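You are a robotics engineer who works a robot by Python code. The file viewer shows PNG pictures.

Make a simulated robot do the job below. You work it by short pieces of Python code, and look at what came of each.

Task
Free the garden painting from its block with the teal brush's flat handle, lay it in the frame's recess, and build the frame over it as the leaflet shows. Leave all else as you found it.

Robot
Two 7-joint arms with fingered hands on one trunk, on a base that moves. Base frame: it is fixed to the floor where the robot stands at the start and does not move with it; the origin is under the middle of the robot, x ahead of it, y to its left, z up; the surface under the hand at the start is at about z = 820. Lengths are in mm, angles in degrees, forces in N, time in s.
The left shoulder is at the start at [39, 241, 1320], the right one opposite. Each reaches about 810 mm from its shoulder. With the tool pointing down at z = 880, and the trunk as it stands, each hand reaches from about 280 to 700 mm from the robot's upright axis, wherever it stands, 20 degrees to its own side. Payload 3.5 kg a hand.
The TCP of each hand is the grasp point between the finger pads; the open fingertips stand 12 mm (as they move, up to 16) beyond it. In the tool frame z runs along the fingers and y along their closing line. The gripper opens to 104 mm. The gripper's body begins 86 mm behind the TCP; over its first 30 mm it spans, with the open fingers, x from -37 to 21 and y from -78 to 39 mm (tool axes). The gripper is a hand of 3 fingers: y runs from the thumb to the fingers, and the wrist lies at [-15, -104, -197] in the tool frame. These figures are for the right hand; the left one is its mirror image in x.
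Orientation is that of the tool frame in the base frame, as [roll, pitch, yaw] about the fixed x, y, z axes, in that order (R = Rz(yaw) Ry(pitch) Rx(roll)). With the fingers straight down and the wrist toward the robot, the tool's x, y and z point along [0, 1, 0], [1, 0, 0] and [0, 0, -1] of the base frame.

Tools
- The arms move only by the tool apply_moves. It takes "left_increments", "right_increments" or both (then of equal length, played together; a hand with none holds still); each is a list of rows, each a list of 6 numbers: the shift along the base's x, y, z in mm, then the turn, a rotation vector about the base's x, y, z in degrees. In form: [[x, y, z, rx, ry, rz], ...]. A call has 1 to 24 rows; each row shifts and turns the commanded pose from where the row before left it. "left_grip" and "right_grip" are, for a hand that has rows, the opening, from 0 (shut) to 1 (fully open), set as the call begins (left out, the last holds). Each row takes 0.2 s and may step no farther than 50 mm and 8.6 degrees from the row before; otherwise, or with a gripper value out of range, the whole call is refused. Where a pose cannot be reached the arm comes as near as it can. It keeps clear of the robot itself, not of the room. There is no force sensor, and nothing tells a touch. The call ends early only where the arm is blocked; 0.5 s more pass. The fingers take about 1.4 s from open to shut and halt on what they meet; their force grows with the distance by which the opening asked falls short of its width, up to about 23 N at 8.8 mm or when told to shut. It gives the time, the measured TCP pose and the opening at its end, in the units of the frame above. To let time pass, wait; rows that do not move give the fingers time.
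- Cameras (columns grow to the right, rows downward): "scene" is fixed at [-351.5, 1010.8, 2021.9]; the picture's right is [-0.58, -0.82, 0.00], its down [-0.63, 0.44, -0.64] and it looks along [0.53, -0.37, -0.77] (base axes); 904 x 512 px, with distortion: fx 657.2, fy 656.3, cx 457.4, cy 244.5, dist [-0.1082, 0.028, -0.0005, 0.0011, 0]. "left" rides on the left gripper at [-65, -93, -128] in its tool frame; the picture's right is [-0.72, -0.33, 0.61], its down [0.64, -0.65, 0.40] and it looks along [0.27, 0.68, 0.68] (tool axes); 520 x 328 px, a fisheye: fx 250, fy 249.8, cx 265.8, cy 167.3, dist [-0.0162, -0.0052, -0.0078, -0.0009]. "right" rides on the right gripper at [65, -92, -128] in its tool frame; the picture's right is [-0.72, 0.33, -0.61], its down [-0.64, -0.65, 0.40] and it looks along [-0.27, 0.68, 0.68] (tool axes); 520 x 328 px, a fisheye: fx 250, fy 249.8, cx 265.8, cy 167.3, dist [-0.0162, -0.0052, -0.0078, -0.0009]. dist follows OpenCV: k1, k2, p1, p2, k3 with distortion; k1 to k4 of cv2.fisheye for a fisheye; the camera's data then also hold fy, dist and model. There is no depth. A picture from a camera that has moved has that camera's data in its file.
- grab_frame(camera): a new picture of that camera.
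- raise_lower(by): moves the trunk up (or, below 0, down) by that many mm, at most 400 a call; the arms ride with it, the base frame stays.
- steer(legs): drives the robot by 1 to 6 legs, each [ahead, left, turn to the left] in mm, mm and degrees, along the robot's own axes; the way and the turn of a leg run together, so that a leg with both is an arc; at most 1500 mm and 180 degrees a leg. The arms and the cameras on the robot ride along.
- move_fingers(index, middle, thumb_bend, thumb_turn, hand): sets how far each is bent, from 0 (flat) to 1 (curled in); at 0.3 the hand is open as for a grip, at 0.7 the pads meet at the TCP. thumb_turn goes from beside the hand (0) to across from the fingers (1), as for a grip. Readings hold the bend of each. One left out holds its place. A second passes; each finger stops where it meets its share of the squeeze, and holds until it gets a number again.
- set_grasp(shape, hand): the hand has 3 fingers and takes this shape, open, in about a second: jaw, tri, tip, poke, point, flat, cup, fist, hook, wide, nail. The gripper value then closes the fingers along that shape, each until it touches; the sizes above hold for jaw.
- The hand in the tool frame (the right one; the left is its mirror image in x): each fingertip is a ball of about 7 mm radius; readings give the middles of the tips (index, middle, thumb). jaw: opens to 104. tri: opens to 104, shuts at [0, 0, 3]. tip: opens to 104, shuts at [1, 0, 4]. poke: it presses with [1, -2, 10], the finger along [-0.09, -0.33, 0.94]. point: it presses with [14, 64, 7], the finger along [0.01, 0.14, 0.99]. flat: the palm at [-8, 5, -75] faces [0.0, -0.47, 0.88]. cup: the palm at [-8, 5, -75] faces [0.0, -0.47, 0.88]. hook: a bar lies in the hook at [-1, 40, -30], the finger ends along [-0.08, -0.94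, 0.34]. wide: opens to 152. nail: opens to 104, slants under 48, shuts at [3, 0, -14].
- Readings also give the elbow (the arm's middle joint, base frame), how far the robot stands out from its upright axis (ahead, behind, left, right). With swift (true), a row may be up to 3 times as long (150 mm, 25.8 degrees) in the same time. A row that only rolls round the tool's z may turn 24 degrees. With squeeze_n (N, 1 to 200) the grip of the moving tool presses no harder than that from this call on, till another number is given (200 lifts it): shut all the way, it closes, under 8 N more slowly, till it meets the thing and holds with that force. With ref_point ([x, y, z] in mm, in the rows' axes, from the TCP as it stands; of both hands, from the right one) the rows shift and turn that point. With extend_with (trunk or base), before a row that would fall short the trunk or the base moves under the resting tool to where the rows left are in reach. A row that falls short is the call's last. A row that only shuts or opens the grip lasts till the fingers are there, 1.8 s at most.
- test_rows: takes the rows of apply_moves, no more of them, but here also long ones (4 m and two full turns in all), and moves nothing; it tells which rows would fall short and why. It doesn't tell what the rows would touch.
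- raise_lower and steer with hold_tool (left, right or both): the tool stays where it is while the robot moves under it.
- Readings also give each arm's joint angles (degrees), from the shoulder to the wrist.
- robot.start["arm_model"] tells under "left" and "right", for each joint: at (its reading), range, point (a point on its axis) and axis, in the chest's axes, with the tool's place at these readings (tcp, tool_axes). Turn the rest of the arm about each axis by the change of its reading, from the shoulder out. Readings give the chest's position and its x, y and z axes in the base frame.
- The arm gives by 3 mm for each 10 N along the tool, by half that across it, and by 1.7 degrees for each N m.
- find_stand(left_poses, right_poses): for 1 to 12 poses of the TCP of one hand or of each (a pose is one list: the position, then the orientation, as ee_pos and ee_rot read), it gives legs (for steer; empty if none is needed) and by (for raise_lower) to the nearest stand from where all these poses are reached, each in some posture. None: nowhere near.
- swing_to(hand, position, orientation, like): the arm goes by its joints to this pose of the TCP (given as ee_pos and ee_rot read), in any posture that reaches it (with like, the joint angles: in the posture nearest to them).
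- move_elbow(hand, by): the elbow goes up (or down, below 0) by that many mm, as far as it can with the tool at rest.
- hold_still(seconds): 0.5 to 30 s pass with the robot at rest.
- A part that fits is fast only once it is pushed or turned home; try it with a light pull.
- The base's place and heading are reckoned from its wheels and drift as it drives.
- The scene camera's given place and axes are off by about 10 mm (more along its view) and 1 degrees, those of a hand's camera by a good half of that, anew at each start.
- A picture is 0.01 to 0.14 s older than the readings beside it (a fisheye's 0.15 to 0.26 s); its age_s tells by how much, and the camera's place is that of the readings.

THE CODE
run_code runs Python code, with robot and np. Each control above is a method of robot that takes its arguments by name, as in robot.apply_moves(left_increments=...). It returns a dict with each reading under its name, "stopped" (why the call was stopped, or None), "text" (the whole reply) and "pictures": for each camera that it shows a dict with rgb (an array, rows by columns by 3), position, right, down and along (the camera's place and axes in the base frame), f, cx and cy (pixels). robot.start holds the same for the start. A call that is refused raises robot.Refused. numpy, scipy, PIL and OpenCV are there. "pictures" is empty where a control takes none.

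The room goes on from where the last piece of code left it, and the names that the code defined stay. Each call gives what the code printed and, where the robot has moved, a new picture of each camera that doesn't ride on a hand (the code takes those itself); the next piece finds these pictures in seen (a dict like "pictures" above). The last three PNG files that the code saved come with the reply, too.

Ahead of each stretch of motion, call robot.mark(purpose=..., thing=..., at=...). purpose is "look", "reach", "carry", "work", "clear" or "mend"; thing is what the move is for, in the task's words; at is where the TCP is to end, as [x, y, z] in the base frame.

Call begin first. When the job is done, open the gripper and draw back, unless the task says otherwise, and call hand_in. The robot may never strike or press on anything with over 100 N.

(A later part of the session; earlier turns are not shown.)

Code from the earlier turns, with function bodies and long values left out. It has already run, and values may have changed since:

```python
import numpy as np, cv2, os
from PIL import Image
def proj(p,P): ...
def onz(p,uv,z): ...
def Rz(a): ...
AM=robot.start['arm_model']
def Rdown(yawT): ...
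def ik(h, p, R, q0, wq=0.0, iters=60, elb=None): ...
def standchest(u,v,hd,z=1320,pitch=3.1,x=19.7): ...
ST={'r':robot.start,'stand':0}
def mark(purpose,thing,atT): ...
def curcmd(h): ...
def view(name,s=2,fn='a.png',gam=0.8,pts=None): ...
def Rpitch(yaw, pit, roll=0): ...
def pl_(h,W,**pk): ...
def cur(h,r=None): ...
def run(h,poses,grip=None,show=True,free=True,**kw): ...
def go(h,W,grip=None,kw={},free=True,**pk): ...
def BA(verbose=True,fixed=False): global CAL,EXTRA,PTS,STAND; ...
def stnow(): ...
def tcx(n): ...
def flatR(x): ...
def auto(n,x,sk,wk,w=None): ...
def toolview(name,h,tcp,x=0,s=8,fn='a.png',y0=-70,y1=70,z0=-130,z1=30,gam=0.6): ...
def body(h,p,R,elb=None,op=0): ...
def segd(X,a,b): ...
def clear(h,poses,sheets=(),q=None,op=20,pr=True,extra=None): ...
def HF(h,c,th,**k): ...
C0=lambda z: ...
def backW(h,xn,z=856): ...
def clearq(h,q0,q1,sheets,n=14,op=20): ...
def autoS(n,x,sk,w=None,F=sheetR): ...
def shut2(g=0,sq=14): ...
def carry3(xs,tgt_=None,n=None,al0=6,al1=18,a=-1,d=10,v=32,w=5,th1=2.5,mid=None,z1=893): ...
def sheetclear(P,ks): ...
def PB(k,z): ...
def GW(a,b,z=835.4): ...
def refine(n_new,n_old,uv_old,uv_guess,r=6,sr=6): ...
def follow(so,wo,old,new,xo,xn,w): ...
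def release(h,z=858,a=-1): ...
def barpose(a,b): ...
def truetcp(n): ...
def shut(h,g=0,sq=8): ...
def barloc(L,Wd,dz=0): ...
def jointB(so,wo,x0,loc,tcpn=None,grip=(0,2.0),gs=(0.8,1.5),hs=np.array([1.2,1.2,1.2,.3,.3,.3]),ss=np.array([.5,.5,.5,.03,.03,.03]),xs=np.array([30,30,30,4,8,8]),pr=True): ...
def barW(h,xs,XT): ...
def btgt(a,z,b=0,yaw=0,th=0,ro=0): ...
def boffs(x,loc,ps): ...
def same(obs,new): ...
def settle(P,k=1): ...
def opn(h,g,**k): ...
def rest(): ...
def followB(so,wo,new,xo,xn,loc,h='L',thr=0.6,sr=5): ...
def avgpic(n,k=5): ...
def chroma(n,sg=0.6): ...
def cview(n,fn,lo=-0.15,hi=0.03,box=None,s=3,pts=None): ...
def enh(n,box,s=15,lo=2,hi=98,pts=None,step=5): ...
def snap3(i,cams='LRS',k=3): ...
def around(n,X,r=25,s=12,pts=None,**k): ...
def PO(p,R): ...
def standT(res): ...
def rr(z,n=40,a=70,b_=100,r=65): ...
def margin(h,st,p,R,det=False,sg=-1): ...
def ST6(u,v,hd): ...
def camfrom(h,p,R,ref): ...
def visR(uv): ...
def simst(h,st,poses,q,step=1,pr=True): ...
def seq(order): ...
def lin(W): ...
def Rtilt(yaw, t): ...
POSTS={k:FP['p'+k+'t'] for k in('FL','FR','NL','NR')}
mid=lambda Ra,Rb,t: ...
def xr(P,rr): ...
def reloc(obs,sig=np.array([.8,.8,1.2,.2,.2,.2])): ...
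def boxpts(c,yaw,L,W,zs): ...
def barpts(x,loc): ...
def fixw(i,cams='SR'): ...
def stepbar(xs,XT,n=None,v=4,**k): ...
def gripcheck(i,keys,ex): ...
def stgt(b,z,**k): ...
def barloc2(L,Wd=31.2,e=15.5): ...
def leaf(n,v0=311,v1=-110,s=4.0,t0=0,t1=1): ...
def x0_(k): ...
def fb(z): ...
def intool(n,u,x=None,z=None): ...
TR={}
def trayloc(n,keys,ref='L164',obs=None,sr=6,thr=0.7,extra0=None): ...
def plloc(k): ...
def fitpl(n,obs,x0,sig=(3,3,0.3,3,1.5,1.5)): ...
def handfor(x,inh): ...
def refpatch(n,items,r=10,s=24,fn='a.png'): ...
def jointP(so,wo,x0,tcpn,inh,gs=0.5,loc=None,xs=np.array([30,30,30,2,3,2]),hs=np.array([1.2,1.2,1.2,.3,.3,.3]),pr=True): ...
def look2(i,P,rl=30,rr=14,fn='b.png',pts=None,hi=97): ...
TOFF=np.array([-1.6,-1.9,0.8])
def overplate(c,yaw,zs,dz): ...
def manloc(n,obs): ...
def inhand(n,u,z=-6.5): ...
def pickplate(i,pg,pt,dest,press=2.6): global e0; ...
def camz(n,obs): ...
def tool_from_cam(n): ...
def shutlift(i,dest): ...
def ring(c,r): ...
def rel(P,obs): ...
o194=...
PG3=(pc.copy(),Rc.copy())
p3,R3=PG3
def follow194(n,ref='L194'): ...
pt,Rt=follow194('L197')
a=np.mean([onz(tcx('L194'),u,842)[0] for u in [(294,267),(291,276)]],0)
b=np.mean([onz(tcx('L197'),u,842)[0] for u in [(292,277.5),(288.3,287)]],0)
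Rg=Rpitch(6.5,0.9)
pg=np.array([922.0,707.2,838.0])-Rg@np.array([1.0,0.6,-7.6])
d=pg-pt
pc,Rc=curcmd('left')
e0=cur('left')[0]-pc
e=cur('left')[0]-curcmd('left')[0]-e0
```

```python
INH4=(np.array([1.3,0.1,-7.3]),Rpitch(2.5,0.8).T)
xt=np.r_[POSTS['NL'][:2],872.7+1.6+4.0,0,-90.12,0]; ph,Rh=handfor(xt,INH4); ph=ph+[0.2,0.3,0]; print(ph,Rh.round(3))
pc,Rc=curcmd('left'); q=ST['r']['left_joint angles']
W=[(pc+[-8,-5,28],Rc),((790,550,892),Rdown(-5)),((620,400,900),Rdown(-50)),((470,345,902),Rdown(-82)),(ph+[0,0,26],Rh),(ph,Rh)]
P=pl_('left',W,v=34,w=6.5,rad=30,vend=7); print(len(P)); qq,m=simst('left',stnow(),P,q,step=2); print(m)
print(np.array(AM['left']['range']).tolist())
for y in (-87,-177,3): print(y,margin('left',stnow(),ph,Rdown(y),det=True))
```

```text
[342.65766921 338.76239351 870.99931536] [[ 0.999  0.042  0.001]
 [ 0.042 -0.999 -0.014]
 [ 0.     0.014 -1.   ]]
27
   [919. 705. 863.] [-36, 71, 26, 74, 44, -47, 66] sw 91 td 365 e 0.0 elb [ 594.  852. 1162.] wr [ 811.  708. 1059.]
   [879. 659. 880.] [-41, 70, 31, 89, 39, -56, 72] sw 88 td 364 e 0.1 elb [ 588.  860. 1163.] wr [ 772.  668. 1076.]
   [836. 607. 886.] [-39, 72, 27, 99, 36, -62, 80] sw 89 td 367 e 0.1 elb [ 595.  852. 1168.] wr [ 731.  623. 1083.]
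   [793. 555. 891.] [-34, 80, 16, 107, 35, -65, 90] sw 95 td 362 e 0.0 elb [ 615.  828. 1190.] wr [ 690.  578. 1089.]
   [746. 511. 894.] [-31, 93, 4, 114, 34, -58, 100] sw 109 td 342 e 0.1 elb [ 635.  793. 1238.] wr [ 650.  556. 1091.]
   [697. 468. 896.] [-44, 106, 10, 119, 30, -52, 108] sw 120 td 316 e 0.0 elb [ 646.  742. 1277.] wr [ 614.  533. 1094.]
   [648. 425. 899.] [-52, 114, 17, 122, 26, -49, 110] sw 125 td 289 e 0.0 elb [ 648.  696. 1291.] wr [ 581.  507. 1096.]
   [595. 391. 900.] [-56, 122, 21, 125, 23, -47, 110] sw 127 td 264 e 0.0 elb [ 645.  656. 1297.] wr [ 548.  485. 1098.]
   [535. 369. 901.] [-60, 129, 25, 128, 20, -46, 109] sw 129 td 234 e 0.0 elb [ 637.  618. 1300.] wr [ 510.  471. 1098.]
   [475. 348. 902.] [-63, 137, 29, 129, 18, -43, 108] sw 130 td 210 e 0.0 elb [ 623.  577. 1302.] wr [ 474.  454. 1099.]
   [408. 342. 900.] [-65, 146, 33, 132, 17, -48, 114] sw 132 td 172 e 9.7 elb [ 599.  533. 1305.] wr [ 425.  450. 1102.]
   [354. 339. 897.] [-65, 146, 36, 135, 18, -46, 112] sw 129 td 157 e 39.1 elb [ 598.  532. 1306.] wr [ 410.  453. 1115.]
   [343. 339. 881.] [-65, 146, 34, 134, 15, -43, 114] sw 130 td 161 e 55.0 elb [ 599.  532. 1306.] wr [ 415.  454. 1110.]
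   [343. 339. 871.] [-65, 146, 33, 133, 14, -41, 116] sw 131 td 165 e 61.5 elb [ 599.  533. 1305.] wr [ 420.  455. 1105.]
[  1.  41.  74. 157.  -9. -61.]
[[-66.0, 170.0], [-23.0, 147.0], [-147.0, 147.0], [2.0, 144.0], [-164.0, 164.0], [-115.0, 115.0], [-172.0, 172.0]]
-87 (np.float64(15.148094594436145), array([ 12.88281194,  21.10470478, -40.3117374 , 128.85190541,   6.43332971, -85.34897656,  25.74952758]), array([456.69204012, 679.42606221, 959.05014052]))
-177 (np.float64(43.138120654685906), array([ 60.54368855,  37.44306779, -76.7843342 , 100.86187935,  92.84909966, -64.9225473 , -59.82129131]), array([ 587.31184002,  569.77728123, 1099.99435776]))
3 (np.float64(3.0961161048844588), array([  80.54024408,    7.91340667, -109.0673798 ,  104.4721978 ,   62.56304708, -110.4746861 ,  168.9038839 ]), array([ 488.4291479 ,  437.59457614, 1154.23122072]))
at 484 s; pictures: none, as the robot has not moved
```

```python
import io,contextlib
def tryW(W,q,**k):
    P=pl_('left',W,**k); 
    cp,cR=standchest(*stnow()); qq=np.array(q,float); Q=[]
    for p,R in P: qq,e=ik('left',cR.T@(p-cp),cR.T@R,qq); Q.append(qq)
    _,m=simst('left',stnow(),P,q,pr=False); Q=np.array(Q); return P,m,Q
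for mids in [[((880,580,885),Rdown(6)),((770,470,893),Rdown(-5)),((620,380,900),Rdown(-45)),((470,340,902),Rdown(-78))],
             [((850,590,885),Rdown(10)),((740,470,890),Rdown(0)),((610,380,895),Rdown(-40)),((470,340,897),Rdown(-78))],
             [((890,560,880),Rdown(6)),((780,450,890),Rdown(-10)),((620,375,895),Rdown(-55)),((470,335,897),Rdown(-85))],
             [((800,560,880),Rdown(15)),((700,450,885),Rdown(0)),((590,380,893),Rdown(-40)),((470,340,897),Rdown(-78))]]:
    W=[(pc+[-5,-8,26],Rc)]+mids+[(ph+[0,0,24],Rh),(ph,Rh)]
    P,m,Q=tryW(W,q,v=34,w=6.5,rad=40,vend=7); print(len(P),m,'q2max',Q[:,1].max().round(),Q[-1].round())
```

```text
29 [ 12.  47.  74. 126. -15.  -0.] q2max 81.0 [ 28.  33. -57. 129.  12. -81.  44.]
30 [ 12.  47.  74. 126. -11.  -0.] q2max 81.0 [ 28.  34. -59. 129.  12. -81.  45.]
30 [ 12.  47.  74. 126. -17.  -0.] q2max 79.0 [ 26.  33. -56. 129.  11. -81.  43.]
31 [ 12.  47.  74. 126. -14.  -0.] q2max 78.0 [ 30.  34. -60. 129.  12. -81.  47.]
at 484 s; pictures: none, as the robot has not moved
```

```python
W=[(pc+[-5,-8,26],Rc),((860,580,885),Rdown(10)),((745,462,890),Rdown(-2)),((610,378,897),Rdown(-42)),((470,340,898),Rdown(-78)),(ph+[0,0,24],Rh),(ph,Rh)]
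P,m,Q=tryW(W,q,v=34,w=6.5,rad=40,vend=7); print(len(P),m,Q[:,1].max().round(),Q[-1].round())
mark('carry','corner plate',tuple(ph+[0,0,-21]))
r=run('left',P[:15],free=False); qn=np.array(r['left_joint angles']); print(qn,Q[14].round())
qq,m=simst('left',stnow(),P[15:],qn,pr=False); print(m,qq.round())
if m[0]>7 and m[5]>-1:
    r=run('left',P[15:],free=False); r=rest(); print(r['left_fingertips'],r['left_grip_width'])
    snap3(200,'LR',k=6); EXTRA['R200']=EXTRA['R172']; EXTRA['L200']=np.zeros(6)
    view('L200',s=3,fn='a.png'); look2(200,POSTS['NL'],rl=35,rr=25)
```

```text
30 [ 12.  47.  74. 126. -15.  -0.] 80.0 [ 28.  34. -58. 129.  12. -81.  45.]
left t 487.3 [640.8 397.3 895.6] z [ 0.003  0.001 -1.   ] y [ 0.839 -0.544  0.002] w 22.3 elb [ 606.  744. 1087.] q [19, 59, -29, 119, 23, -82, 72]
   err [-0.5 -0.2  0.2] [ 0.08 -0.17 -0.21]
[ 19.3  59.3 -28.6 119.4  22.9 -82.3  71.9] [ 20.  59. -29. 119.  23. -82.  72.]
[ 12.  74. 121. 126.  -4.  -0.] [ 28.  34. -58. 129.  12. -81.  45.]
left t 490.6 [342.4 338.7 871.2] z [ 0.002 -0.014 -1.   ] y [ 0.041 -0.999  0.014] w 22.2 elb [ 531.  654. 1000.] q [27, 34, -57, 130, 12, -81, 44]
   err [-0.3 -0.1  0.2] [ 0.01 -0.06 -0.02]
[[-1.4, 17.5, -12.4], [7.1, -3.4, -57.2], [-2.8, -20.5, -14.8]] 22.2
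at 491 s; pictures: scene, a.png, b.png
```

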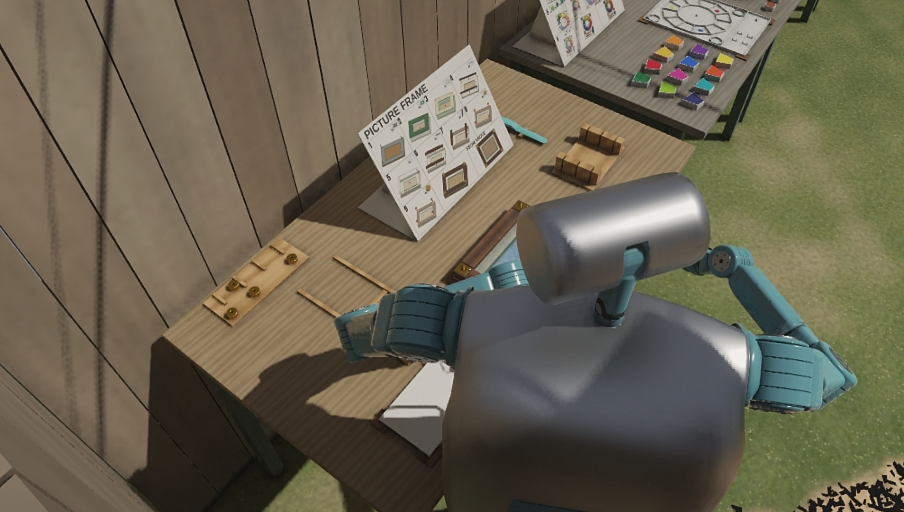

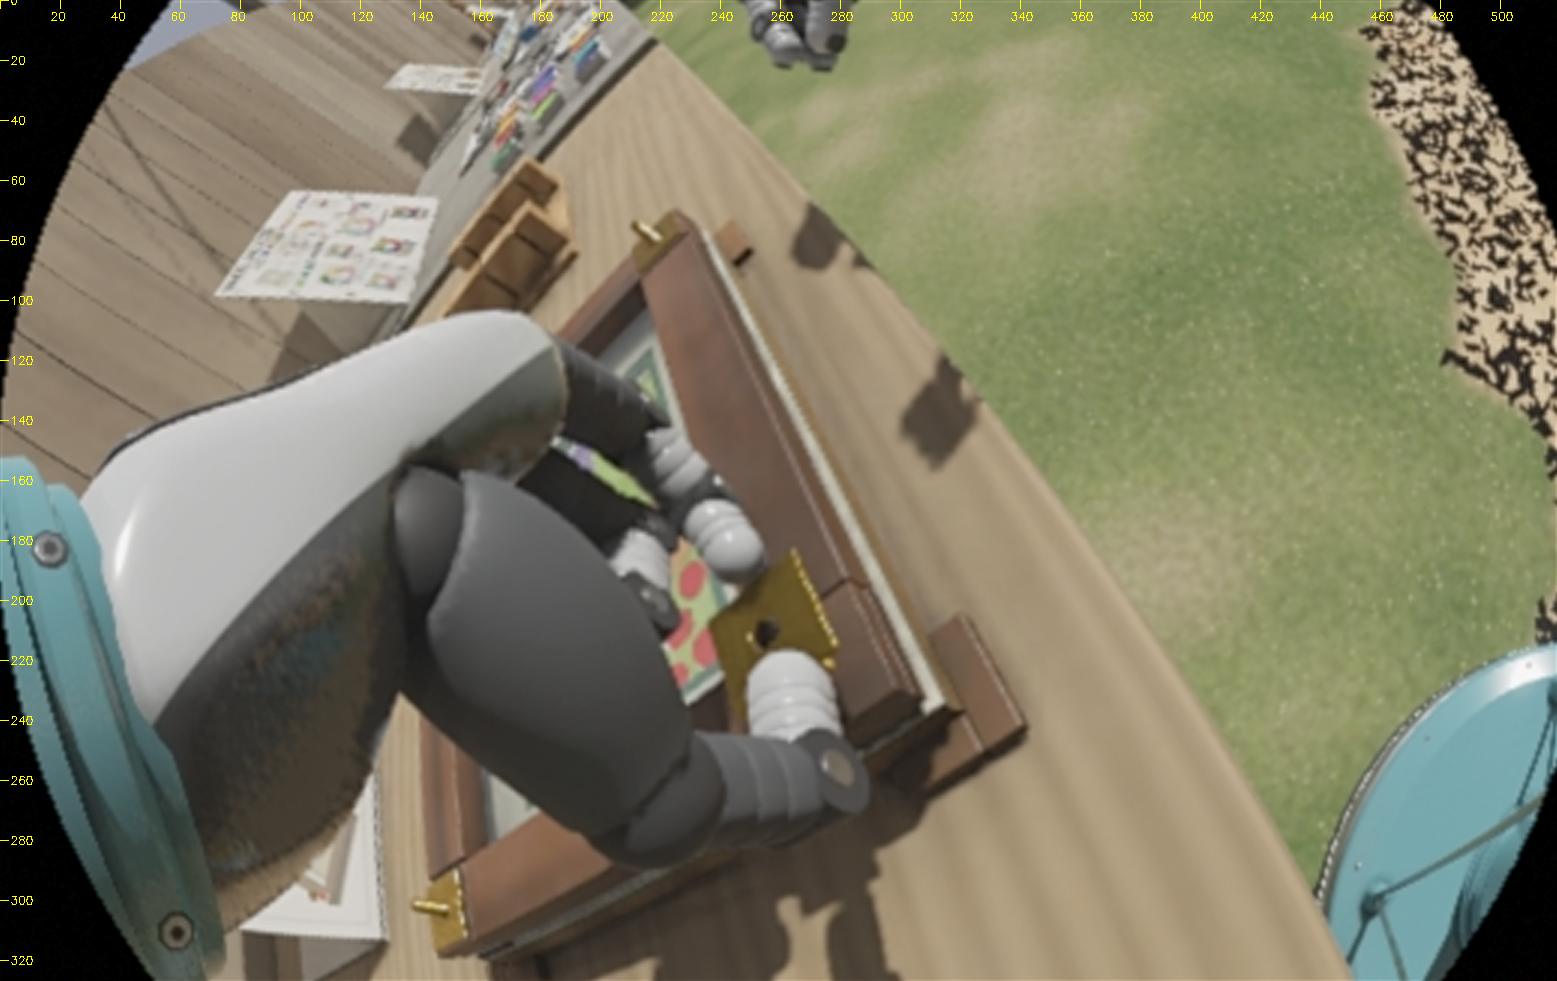

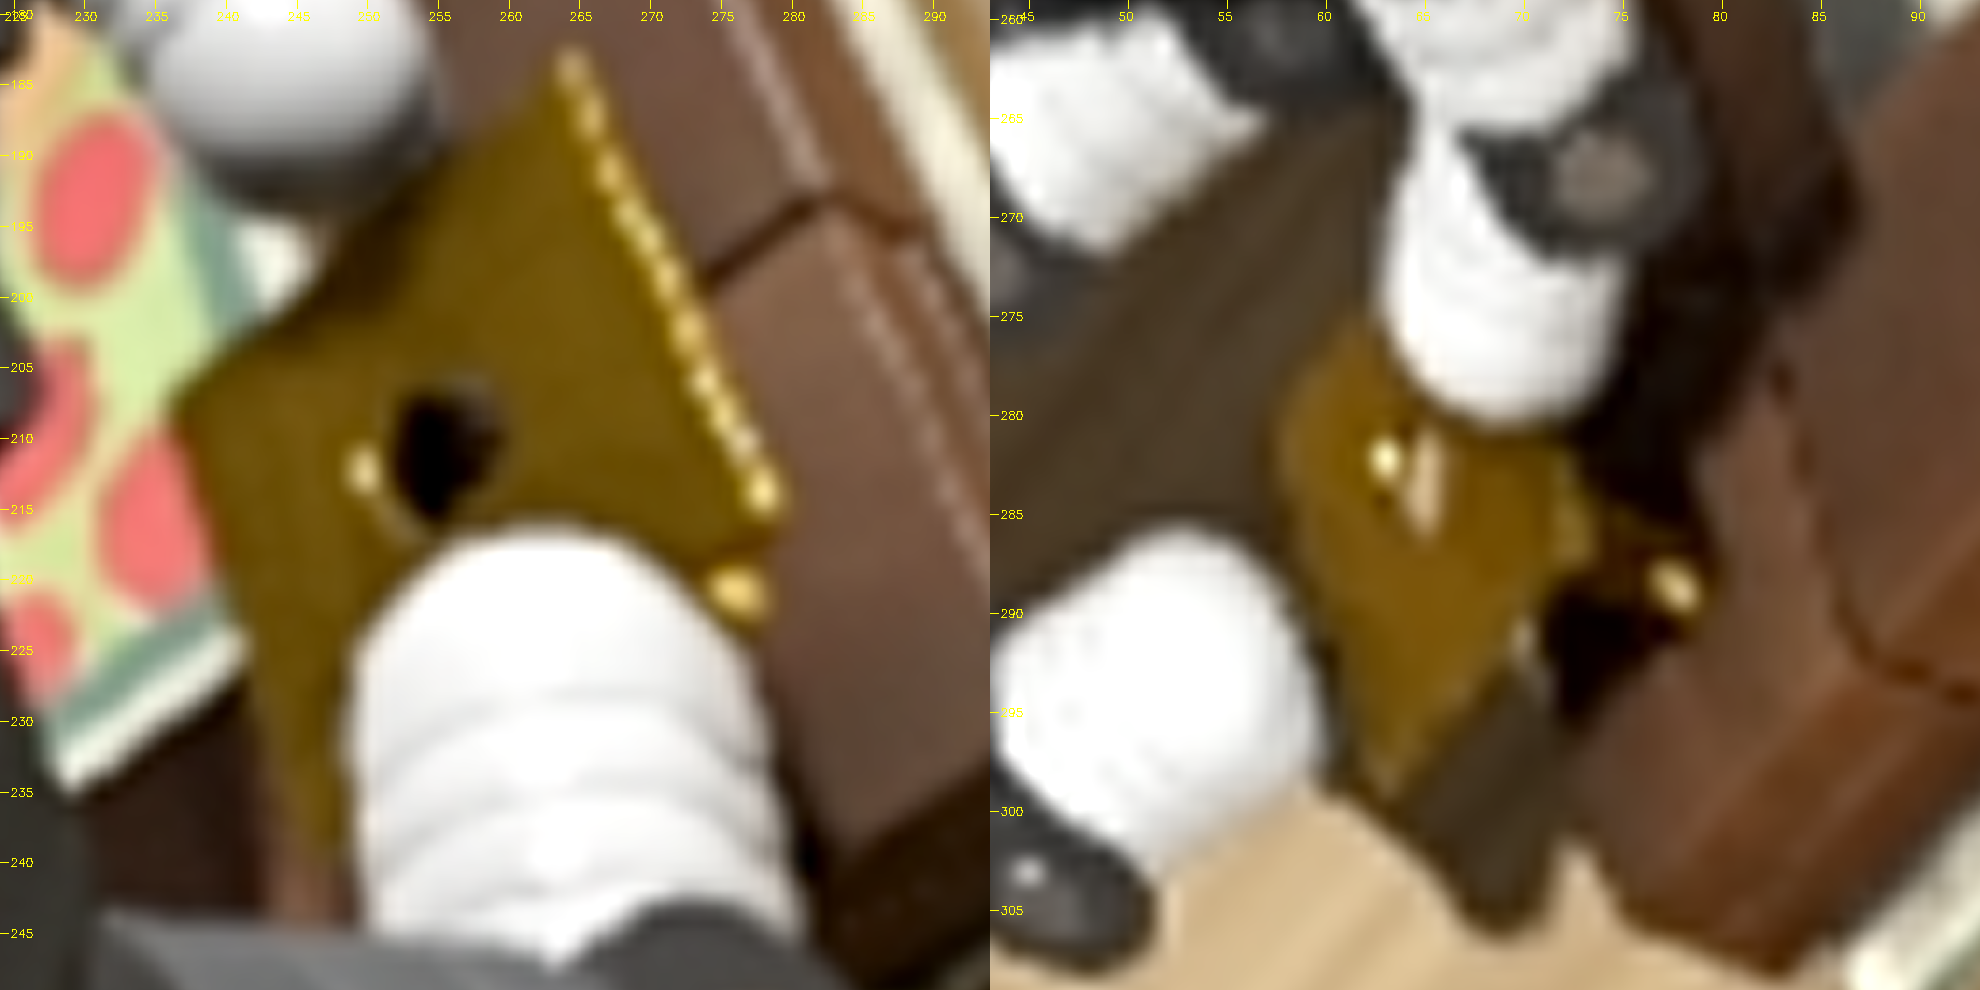

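```python
refpatch('L200',['cwBL','cwBR','pNRt','pFLt',PB('pFLb',858),PB('pNLb',856.4),PB('pNRb',858)])
```

```text
cwBL [247.8 215.6] cwBR [217.2 114.6] pNRt [211.7  73.5] pFLt [138.  300.3] (np.float64(531.7560518549151), np.float64(338.12297696939135), np.float64(858.0)) [149.3 302.1] (np.float64(343.7564675164699), np.float64(338.51831046386445), np.float64(856.4)) [274.2 220.2] (np.float64(343.25599213516887), np.float64(100.51883667370515), np.float64(858.0)) [219.1  79.5]
at 491 s; pictures: a.png
```

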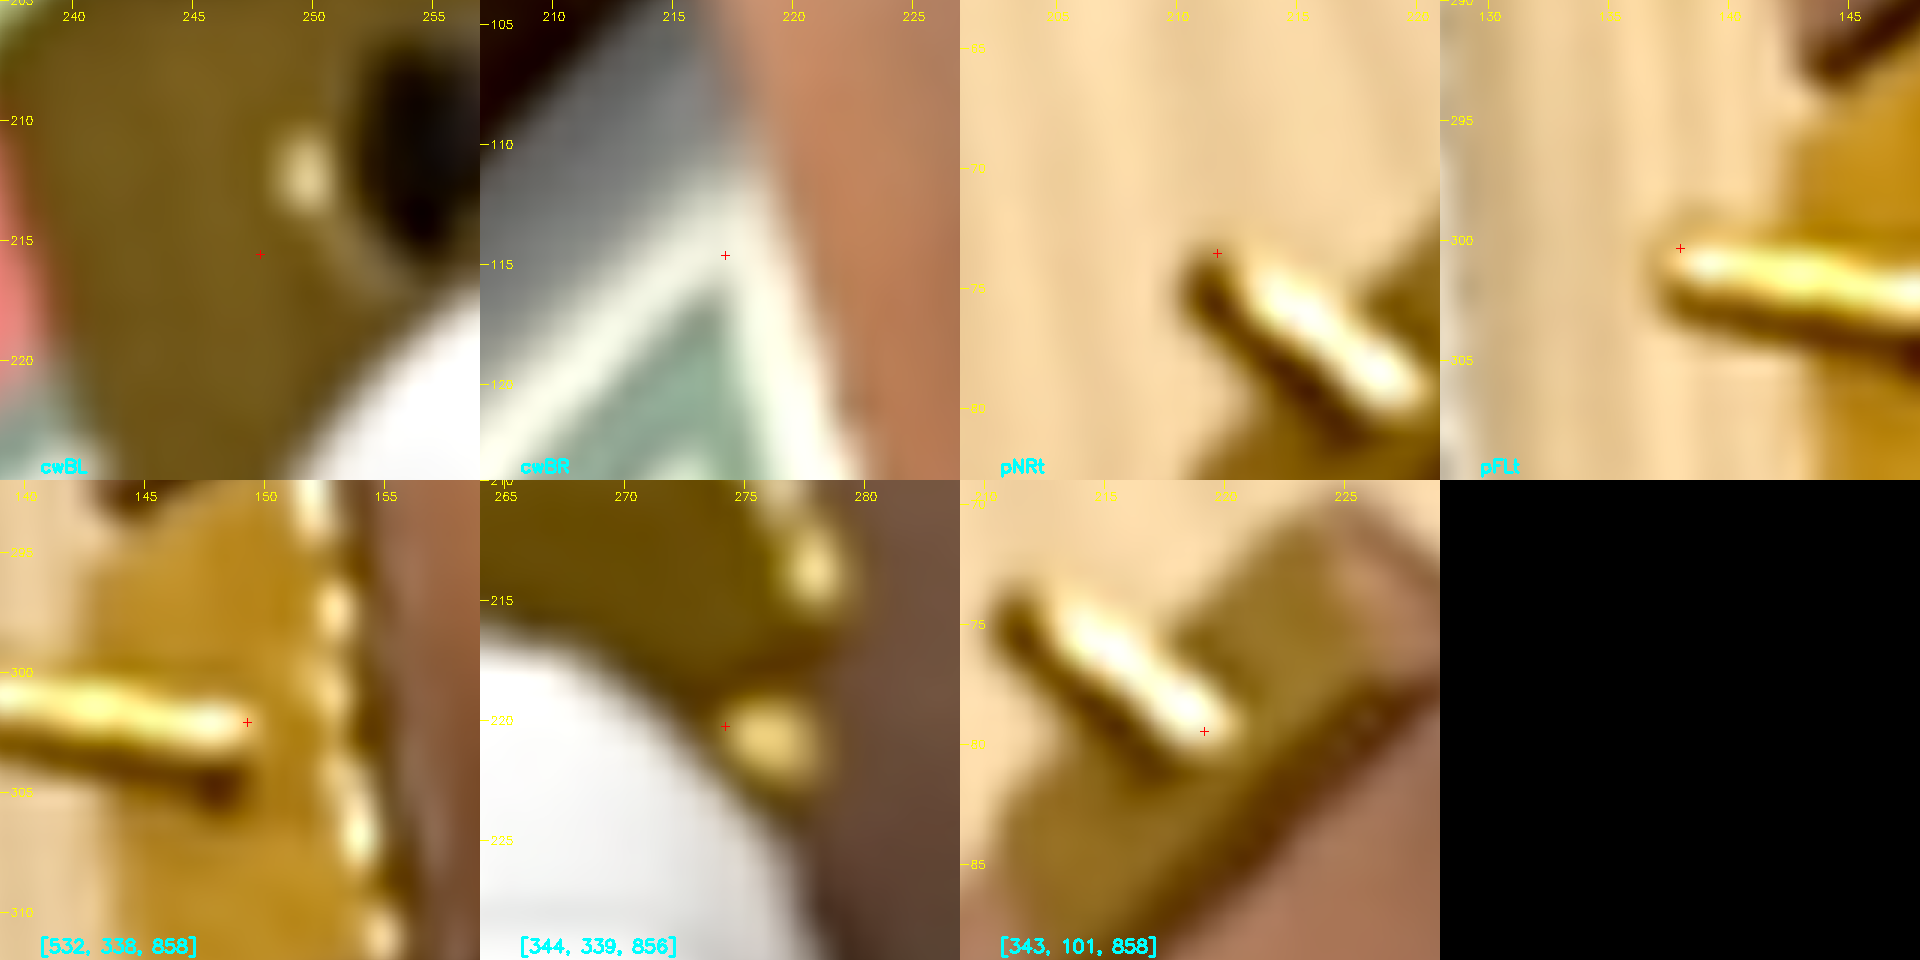

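```python
so=[('L200','hm',(255.0,211.4)),('L200','FRm',(264.2,182.3)),('L200','NR',(279.7,216.5)),('L200','FL',(235.7,207)),
    ('R200','hm',(65.0,283.3),0.4),('R200','NR',(62.7,299.7),0.7),('R200','NL',(57.3,280.5),0.9)]
wl=[('L200','cwBR',(217.1,115.5)),('L200','pNRt',(211.9,74.1)),('L200','pFLt',(137.9,301.1)),('L200',PB('pNLb',856.4),(274.6,222.1),0.5)]
inh=inhand('L200',(254.5,211.2),z=-7.3)
for gs,s_ in((3,so),(0.5,so[:4]),(0.6,so)):
    x200=jointP(s_,wl+fixw(200,'R'),xt,'L200',inh,gs=gs,pr=gs==0.6,xs=np.array([30,30,30,3,3,5])); print('>>',(x200[:3]-POSTS['NL']).round(2))
```

```text
>> [-2.18  0.07  7.42]
>> [-1.4  -1.02  5.88]
x [341.95 338.15 879.61   2.26 -89.1   -0.44] sd [0.41 0.41 0.49 1.29 0.62 1.34]
{'L200': [-0.77, -1.19, -0.34, -0.02, -0.15, 0.12], 'R200': [0.36, -0.11, -0.01, -0.06, 0.05, 0.06]}
[('L200', 'hm', [1.0, -0.0]), ('L200', 'FRm', [-0.1, 1.2])]
in tool [-0.26  0.12 -7.65] true tcp [342.2 338.2 872. ] cmd [342.7 338.8 871. ]
>> [-1.81 -0.37  6.91]
at 491 s; pictures: none, as the robot has not moved
```

```python
pc,Rc=curcmd('left'); d=np.array([1.7,0.5,-3.7]); m0=cur('left')[0]
r=go('left',[(pc+d,Rz(-0.5)@Rc)],n=2,free=False); r=rest(); print(cur('left')[0]-m0)
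snap3(201,'LR',k=6); EXTRA['R201']=EXTRA['R200']; EXTRA['L201']=EXTRA['L200']
xn=x200+np.r_[d,0,-0.5,0]
so2,wl2=followB(so,wl[:3],'201',x200,xn,plloc,thr=0.5); print(so2,wl2)
so2=[('L201',)+o[1:] for o in so[:4]]+[o for o in so2 if o[0][0]=='R']
inh=inhand('L201',(254.5,211.2),z=-7.3)
for gs,s_ in((3,so2),(0.5,so2[:4]),(0.6,so2)):
    x201=jointP(s_,wl2+fixw(201,'R'),xn,'L201',inh,gs=gs,pr=gs==0.6,xs=np.array([30,30,30,3,3,5])); print('>>',(x201[:3]-POSTS['NL']).round(2))
look2(201,POSTS['NL'],rl=20,rr=16,pts=np.vstack([ring(POSTS['NL'],2.6),x201[:3]+ring((0,0,0),3.75)@flatR(x201).T]),hi=90)
```

```text
left t 492.2 [344.5 339.3 867.3] z [ 0.001 -0.014 -1.   ] y [ 0.032 -0.999  0.014] w 21.9 elb [ 529.  655. 1002.] q [27, 34, -57, 129, 12, -80, 44]
   err [0.1 0.1 0. ] [ 0.01 -0.03 -0.03]
[ 1.57528934  0.48684274 -3.67094087]
lost L201 NR [279.7 216.5] 0.45
[('L201', 'hm', (254.75, 212.9)), ('L201', 'FRm', (264.2, 183.8)), ('L201', 'FL', (234.7, 207.25)), ('R201', 'hm', (66.7, 283.09), 0.4), ('R201', 'NR', (64.34, 300.3), 0.7), ('R201', 'NL', (59.47, 279.95), 0.9)] [('L201', 'cwBR', (215.32, 114.36)), ('L201', 'pNRt', (209.74, 72.67)), ('L201', 'pFLt', (135.66, 301.39))]
>> [-0.09  0.71  3.81]
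>> [ 0.53 -0.5   1.92]
x [344.16 338.8  875.88   2.64 -89.79  -0.58] sd [0.59 0.54 0.55 1.26 0.62 1.36]
{'L201': [-1.04, -0.29, -0.37, -0.11, -0.17, 0.06], 'R201': [0.37, -0.05, 0.0, -0.06, 0.05, 0.08]}
[('L201', 'hm', [1.0, -0.0]), ('L201', 'FRm', [-0.2, 1.2]), ('R201', 'NR', [0.3, -1.8])]
in tool [-0.21  0.31 -7.7 ] true tcp [344.3 339.  868.2] cmd [344.4 339.3 867.3]
>> [0.41 0.28 3.18]
at 493 s; pictures: scene, b.png
```

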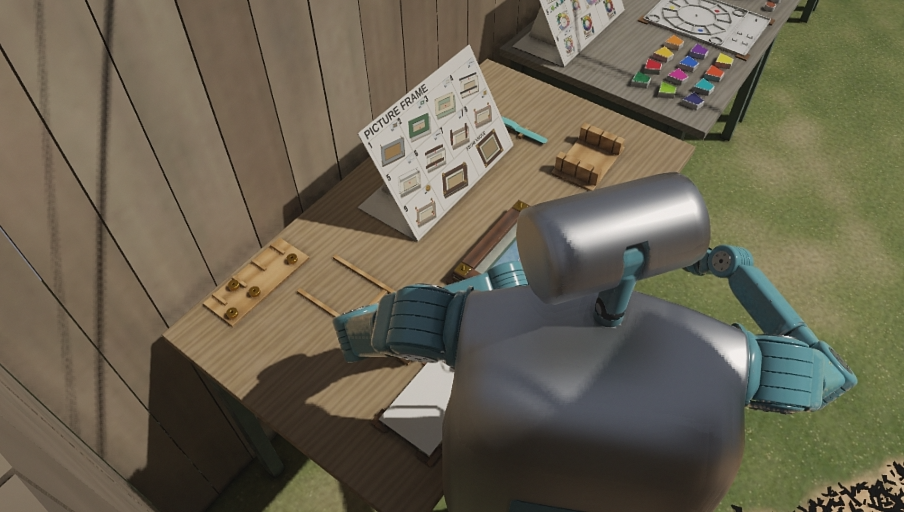

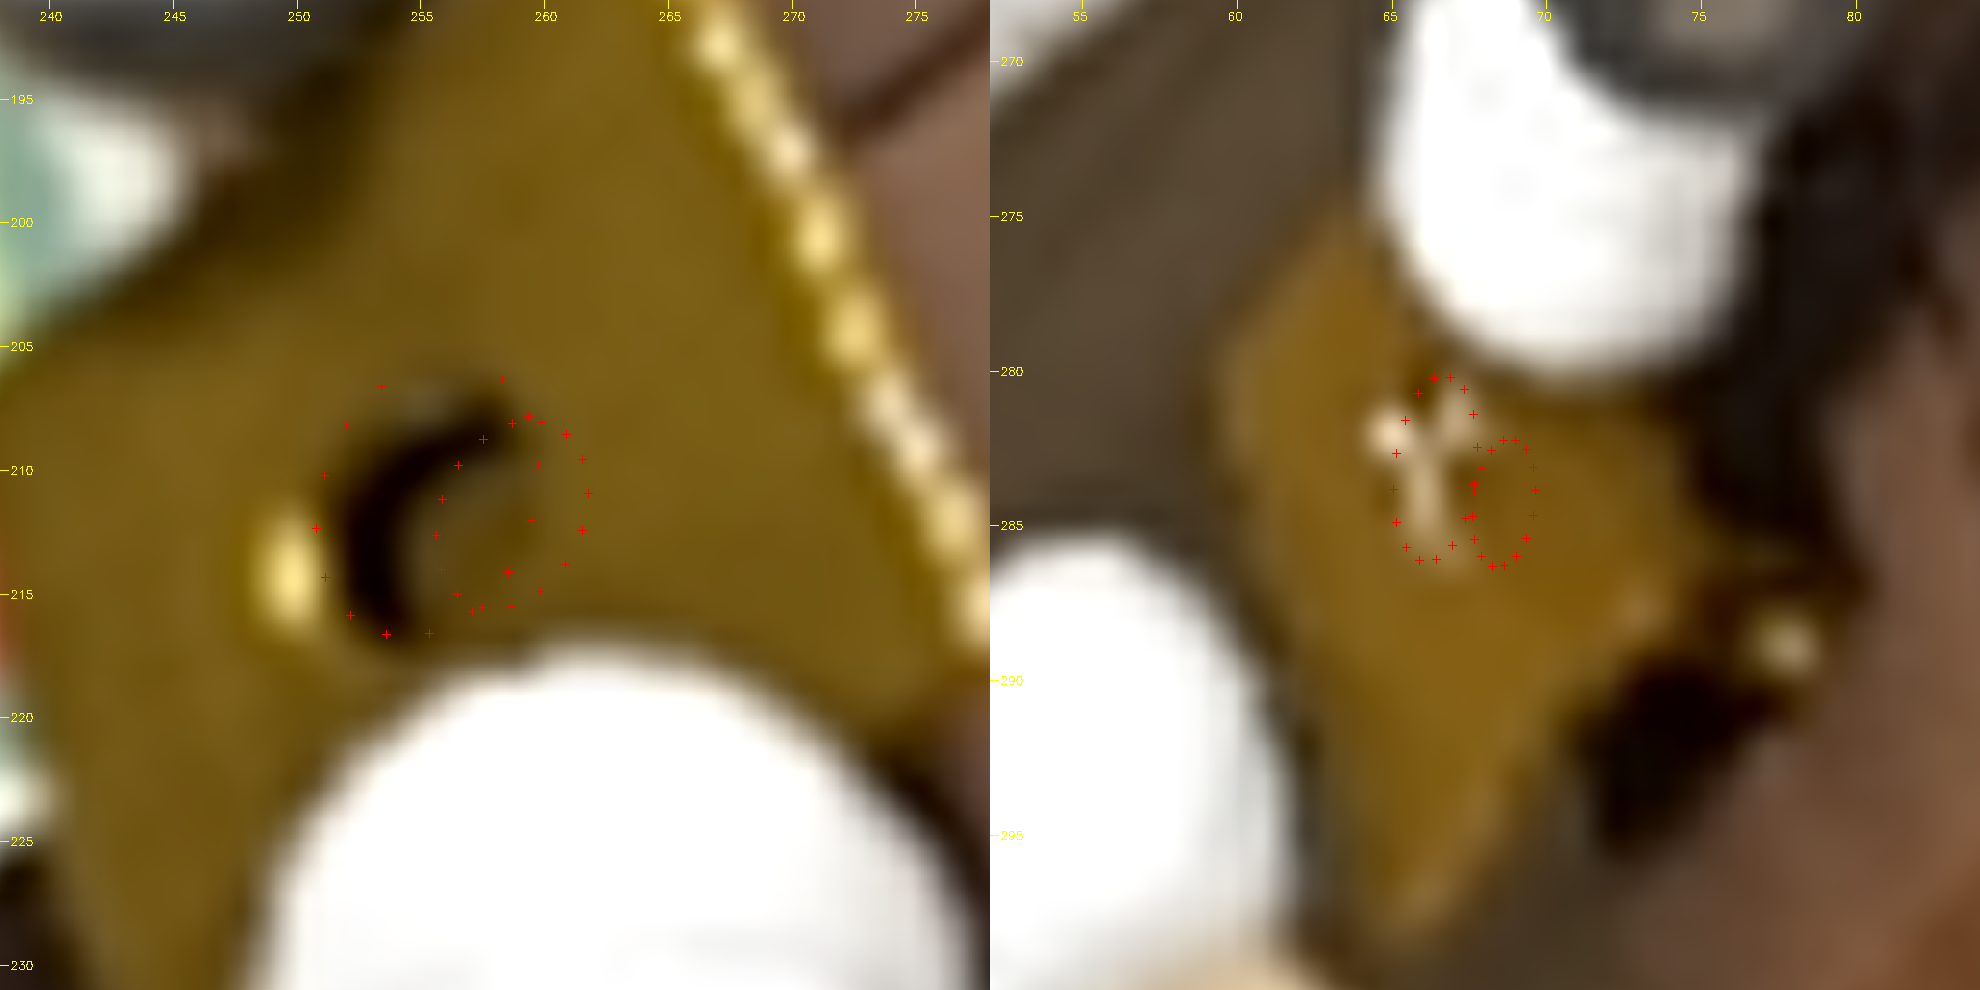

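```python
pc,Rc=curcmd('left'); e0=cur('left')[0]-pc
r=run('left',[(pc+[0,0,z],Rc) for z in (-1.0,-2.5,-4.7,-7.5)],free=False); r=rest(); print(r['left_fingertips'],r['left_grip_width'],(cur('left')[0]-curcmd('left')[0]-e0).round(2))
snap3(202,'LR',k=6); EXTRA['R202']=EXTRA['R201']; EXTRA['L202']=EXTRA['L201']
look2(202,POSTS['NL'],rr=20,pts=POSTS['NL'][None])
```

```text
left t 493.8 [344.2 338.8 860. ] z [ 0.001 -0.015 -1.   ] y [ 0.031 -0.999  0.015] w 21.9 elb [ 529.  657. 1000.] q [26, 34, -58, 128, 11, -78, 44]
   err [-0.2 -0.5  0.2] [-0.05 -0.03 -0.09]
[[-1.4, 17.5, -12.4], [7.1, -3.4, -57.2], [-3.4, -20.2, -13.2]] 21.9 [-0.4  -0.28 -0.18]
at 494 s; pictures: scene, b.png
```

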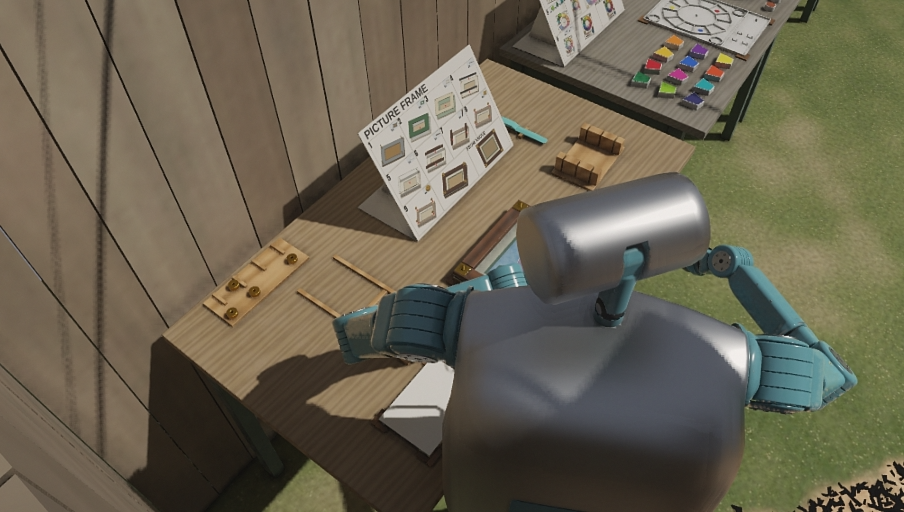

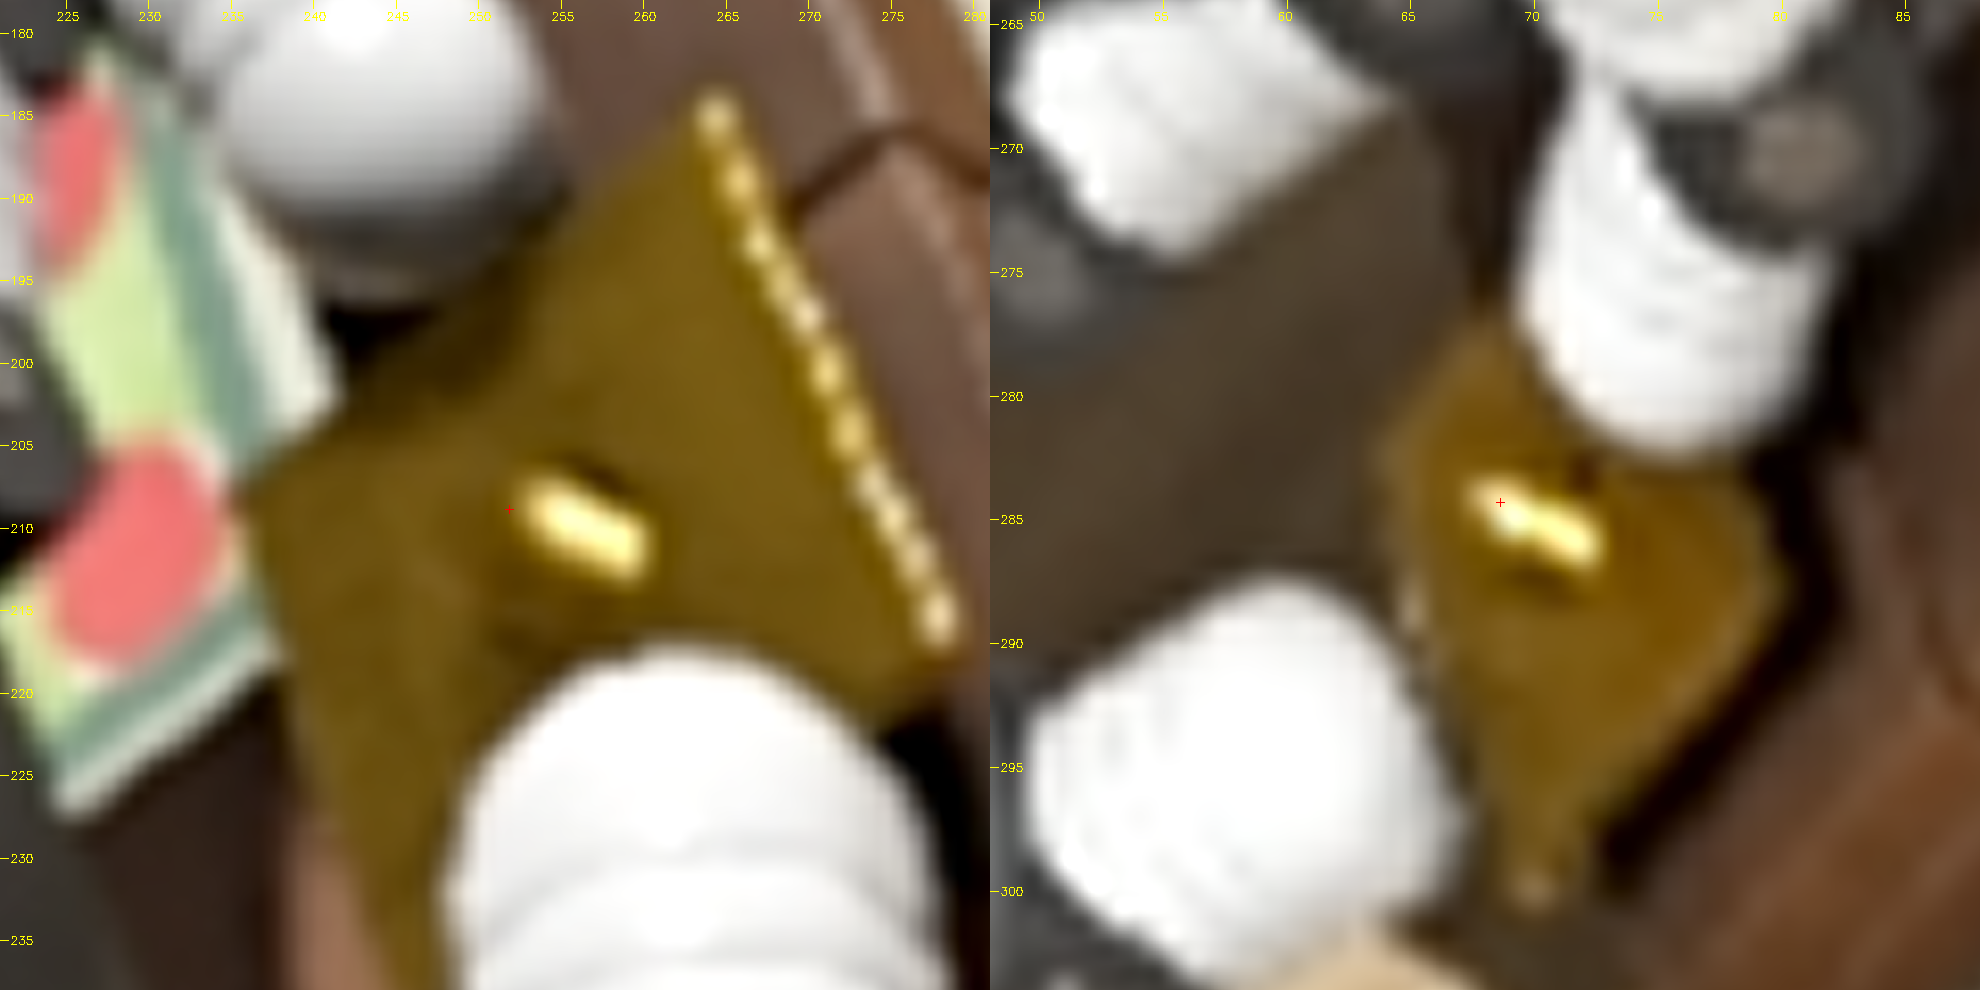

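```python
pc,Rc=curcmd('left')
r=run('left',[(pc+[0,0,z],Rc) for z in (-3.8,-7.6,-9.8)],free=False); print((cur('left')[0]-curcmd('left')[0]-e0).round(2))
mark('clear','corner plate',tuple(pc+[0,0,30]))
r=opn('left',0.30)
snap3(203,'LR',k=6); EXTRA['R203']=EXTRA['R201']; EXTRA['L203']=EXTRA['L201']
look2(203,POSTS['NL']-[0,0,12],rl=40,rr=28)
pc,Rc=curcmd('left'); q=ST['r']['left_joint angles']
def overnut(c,yaw,zt=842.3,dz=0):
    R=Rdown(yaw); return np.array([c[0],c[1],zt])-R@np.array([2.3,0,0.6])+[0,0,dz],R
for yaw in (-20,-30,-40,-50):
    pg,Rg=overnut(TR['N4'],yaw)
    W=[(pc+[0,0,46],Rc),((480,345,900),Rdown(-78)),((640,385,900),Rdown(-52)),((780,460,895),Rdown(yaw)),(pg-TOFF+[0,0,42],Rg)]
    P,m,Q=tryW(W,q,rad=24,vend=15); P2,m2,Q2=tryW(W+[(pg-TOFF,Rg)],q,rad=24); print(yaw,len(P),m2,Q2[:,1].max().round(),Q2[-1].round())
```

```text
left t 495.1 [344.7 338.6 851.1] z [ 0.002 -0.015 -1.   ] y [ 0.032 -0.999  0.015] w 22.0 elb [528. 663. 998.] q [26, 34, -58, 127, 10, -77, 44]
   err [ 0.4 -0.7  1.1] [-0.06 -0.08 -0.03]
[ 0.31 -0.8   1.05]
left t 496.4 [344.8 340.1 850.6] z [ 0.002 -0.015 -1.   ] y [ 0.031 -0.999  0.015] w 33.2 elb [528. 663. 998.] q [26, 34, -58, 127, 10, -77, 44]
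  tips [[-1.2, 24.0, -13.7], [7.1, -3.4, -57.2], [-1.8, -24.7, -15.0]]
-20 19 [ 11.  44.  75. 128.  -8.  -0.] 78.0 [ 12.  71. -22.  75.  44. -44.  53.]
-30 18 [ 11.  36.  73. 128.  -9.  -0.] 81.0 [ 11.  74. -24.  73.  55. -36.  39.]
-40 18 [ 11.  31.  69. 128. -13.  -0.] 83.0 [ 12.  75. -26.  69.  70. -31.  18.]
-50 18 [ 11.  30.  65. 128. -17.  -0.] 84.0 [ 14.  74. -26.  65.  88. -31.  -9.]
at 496 s; pictures: scene, b.png
```

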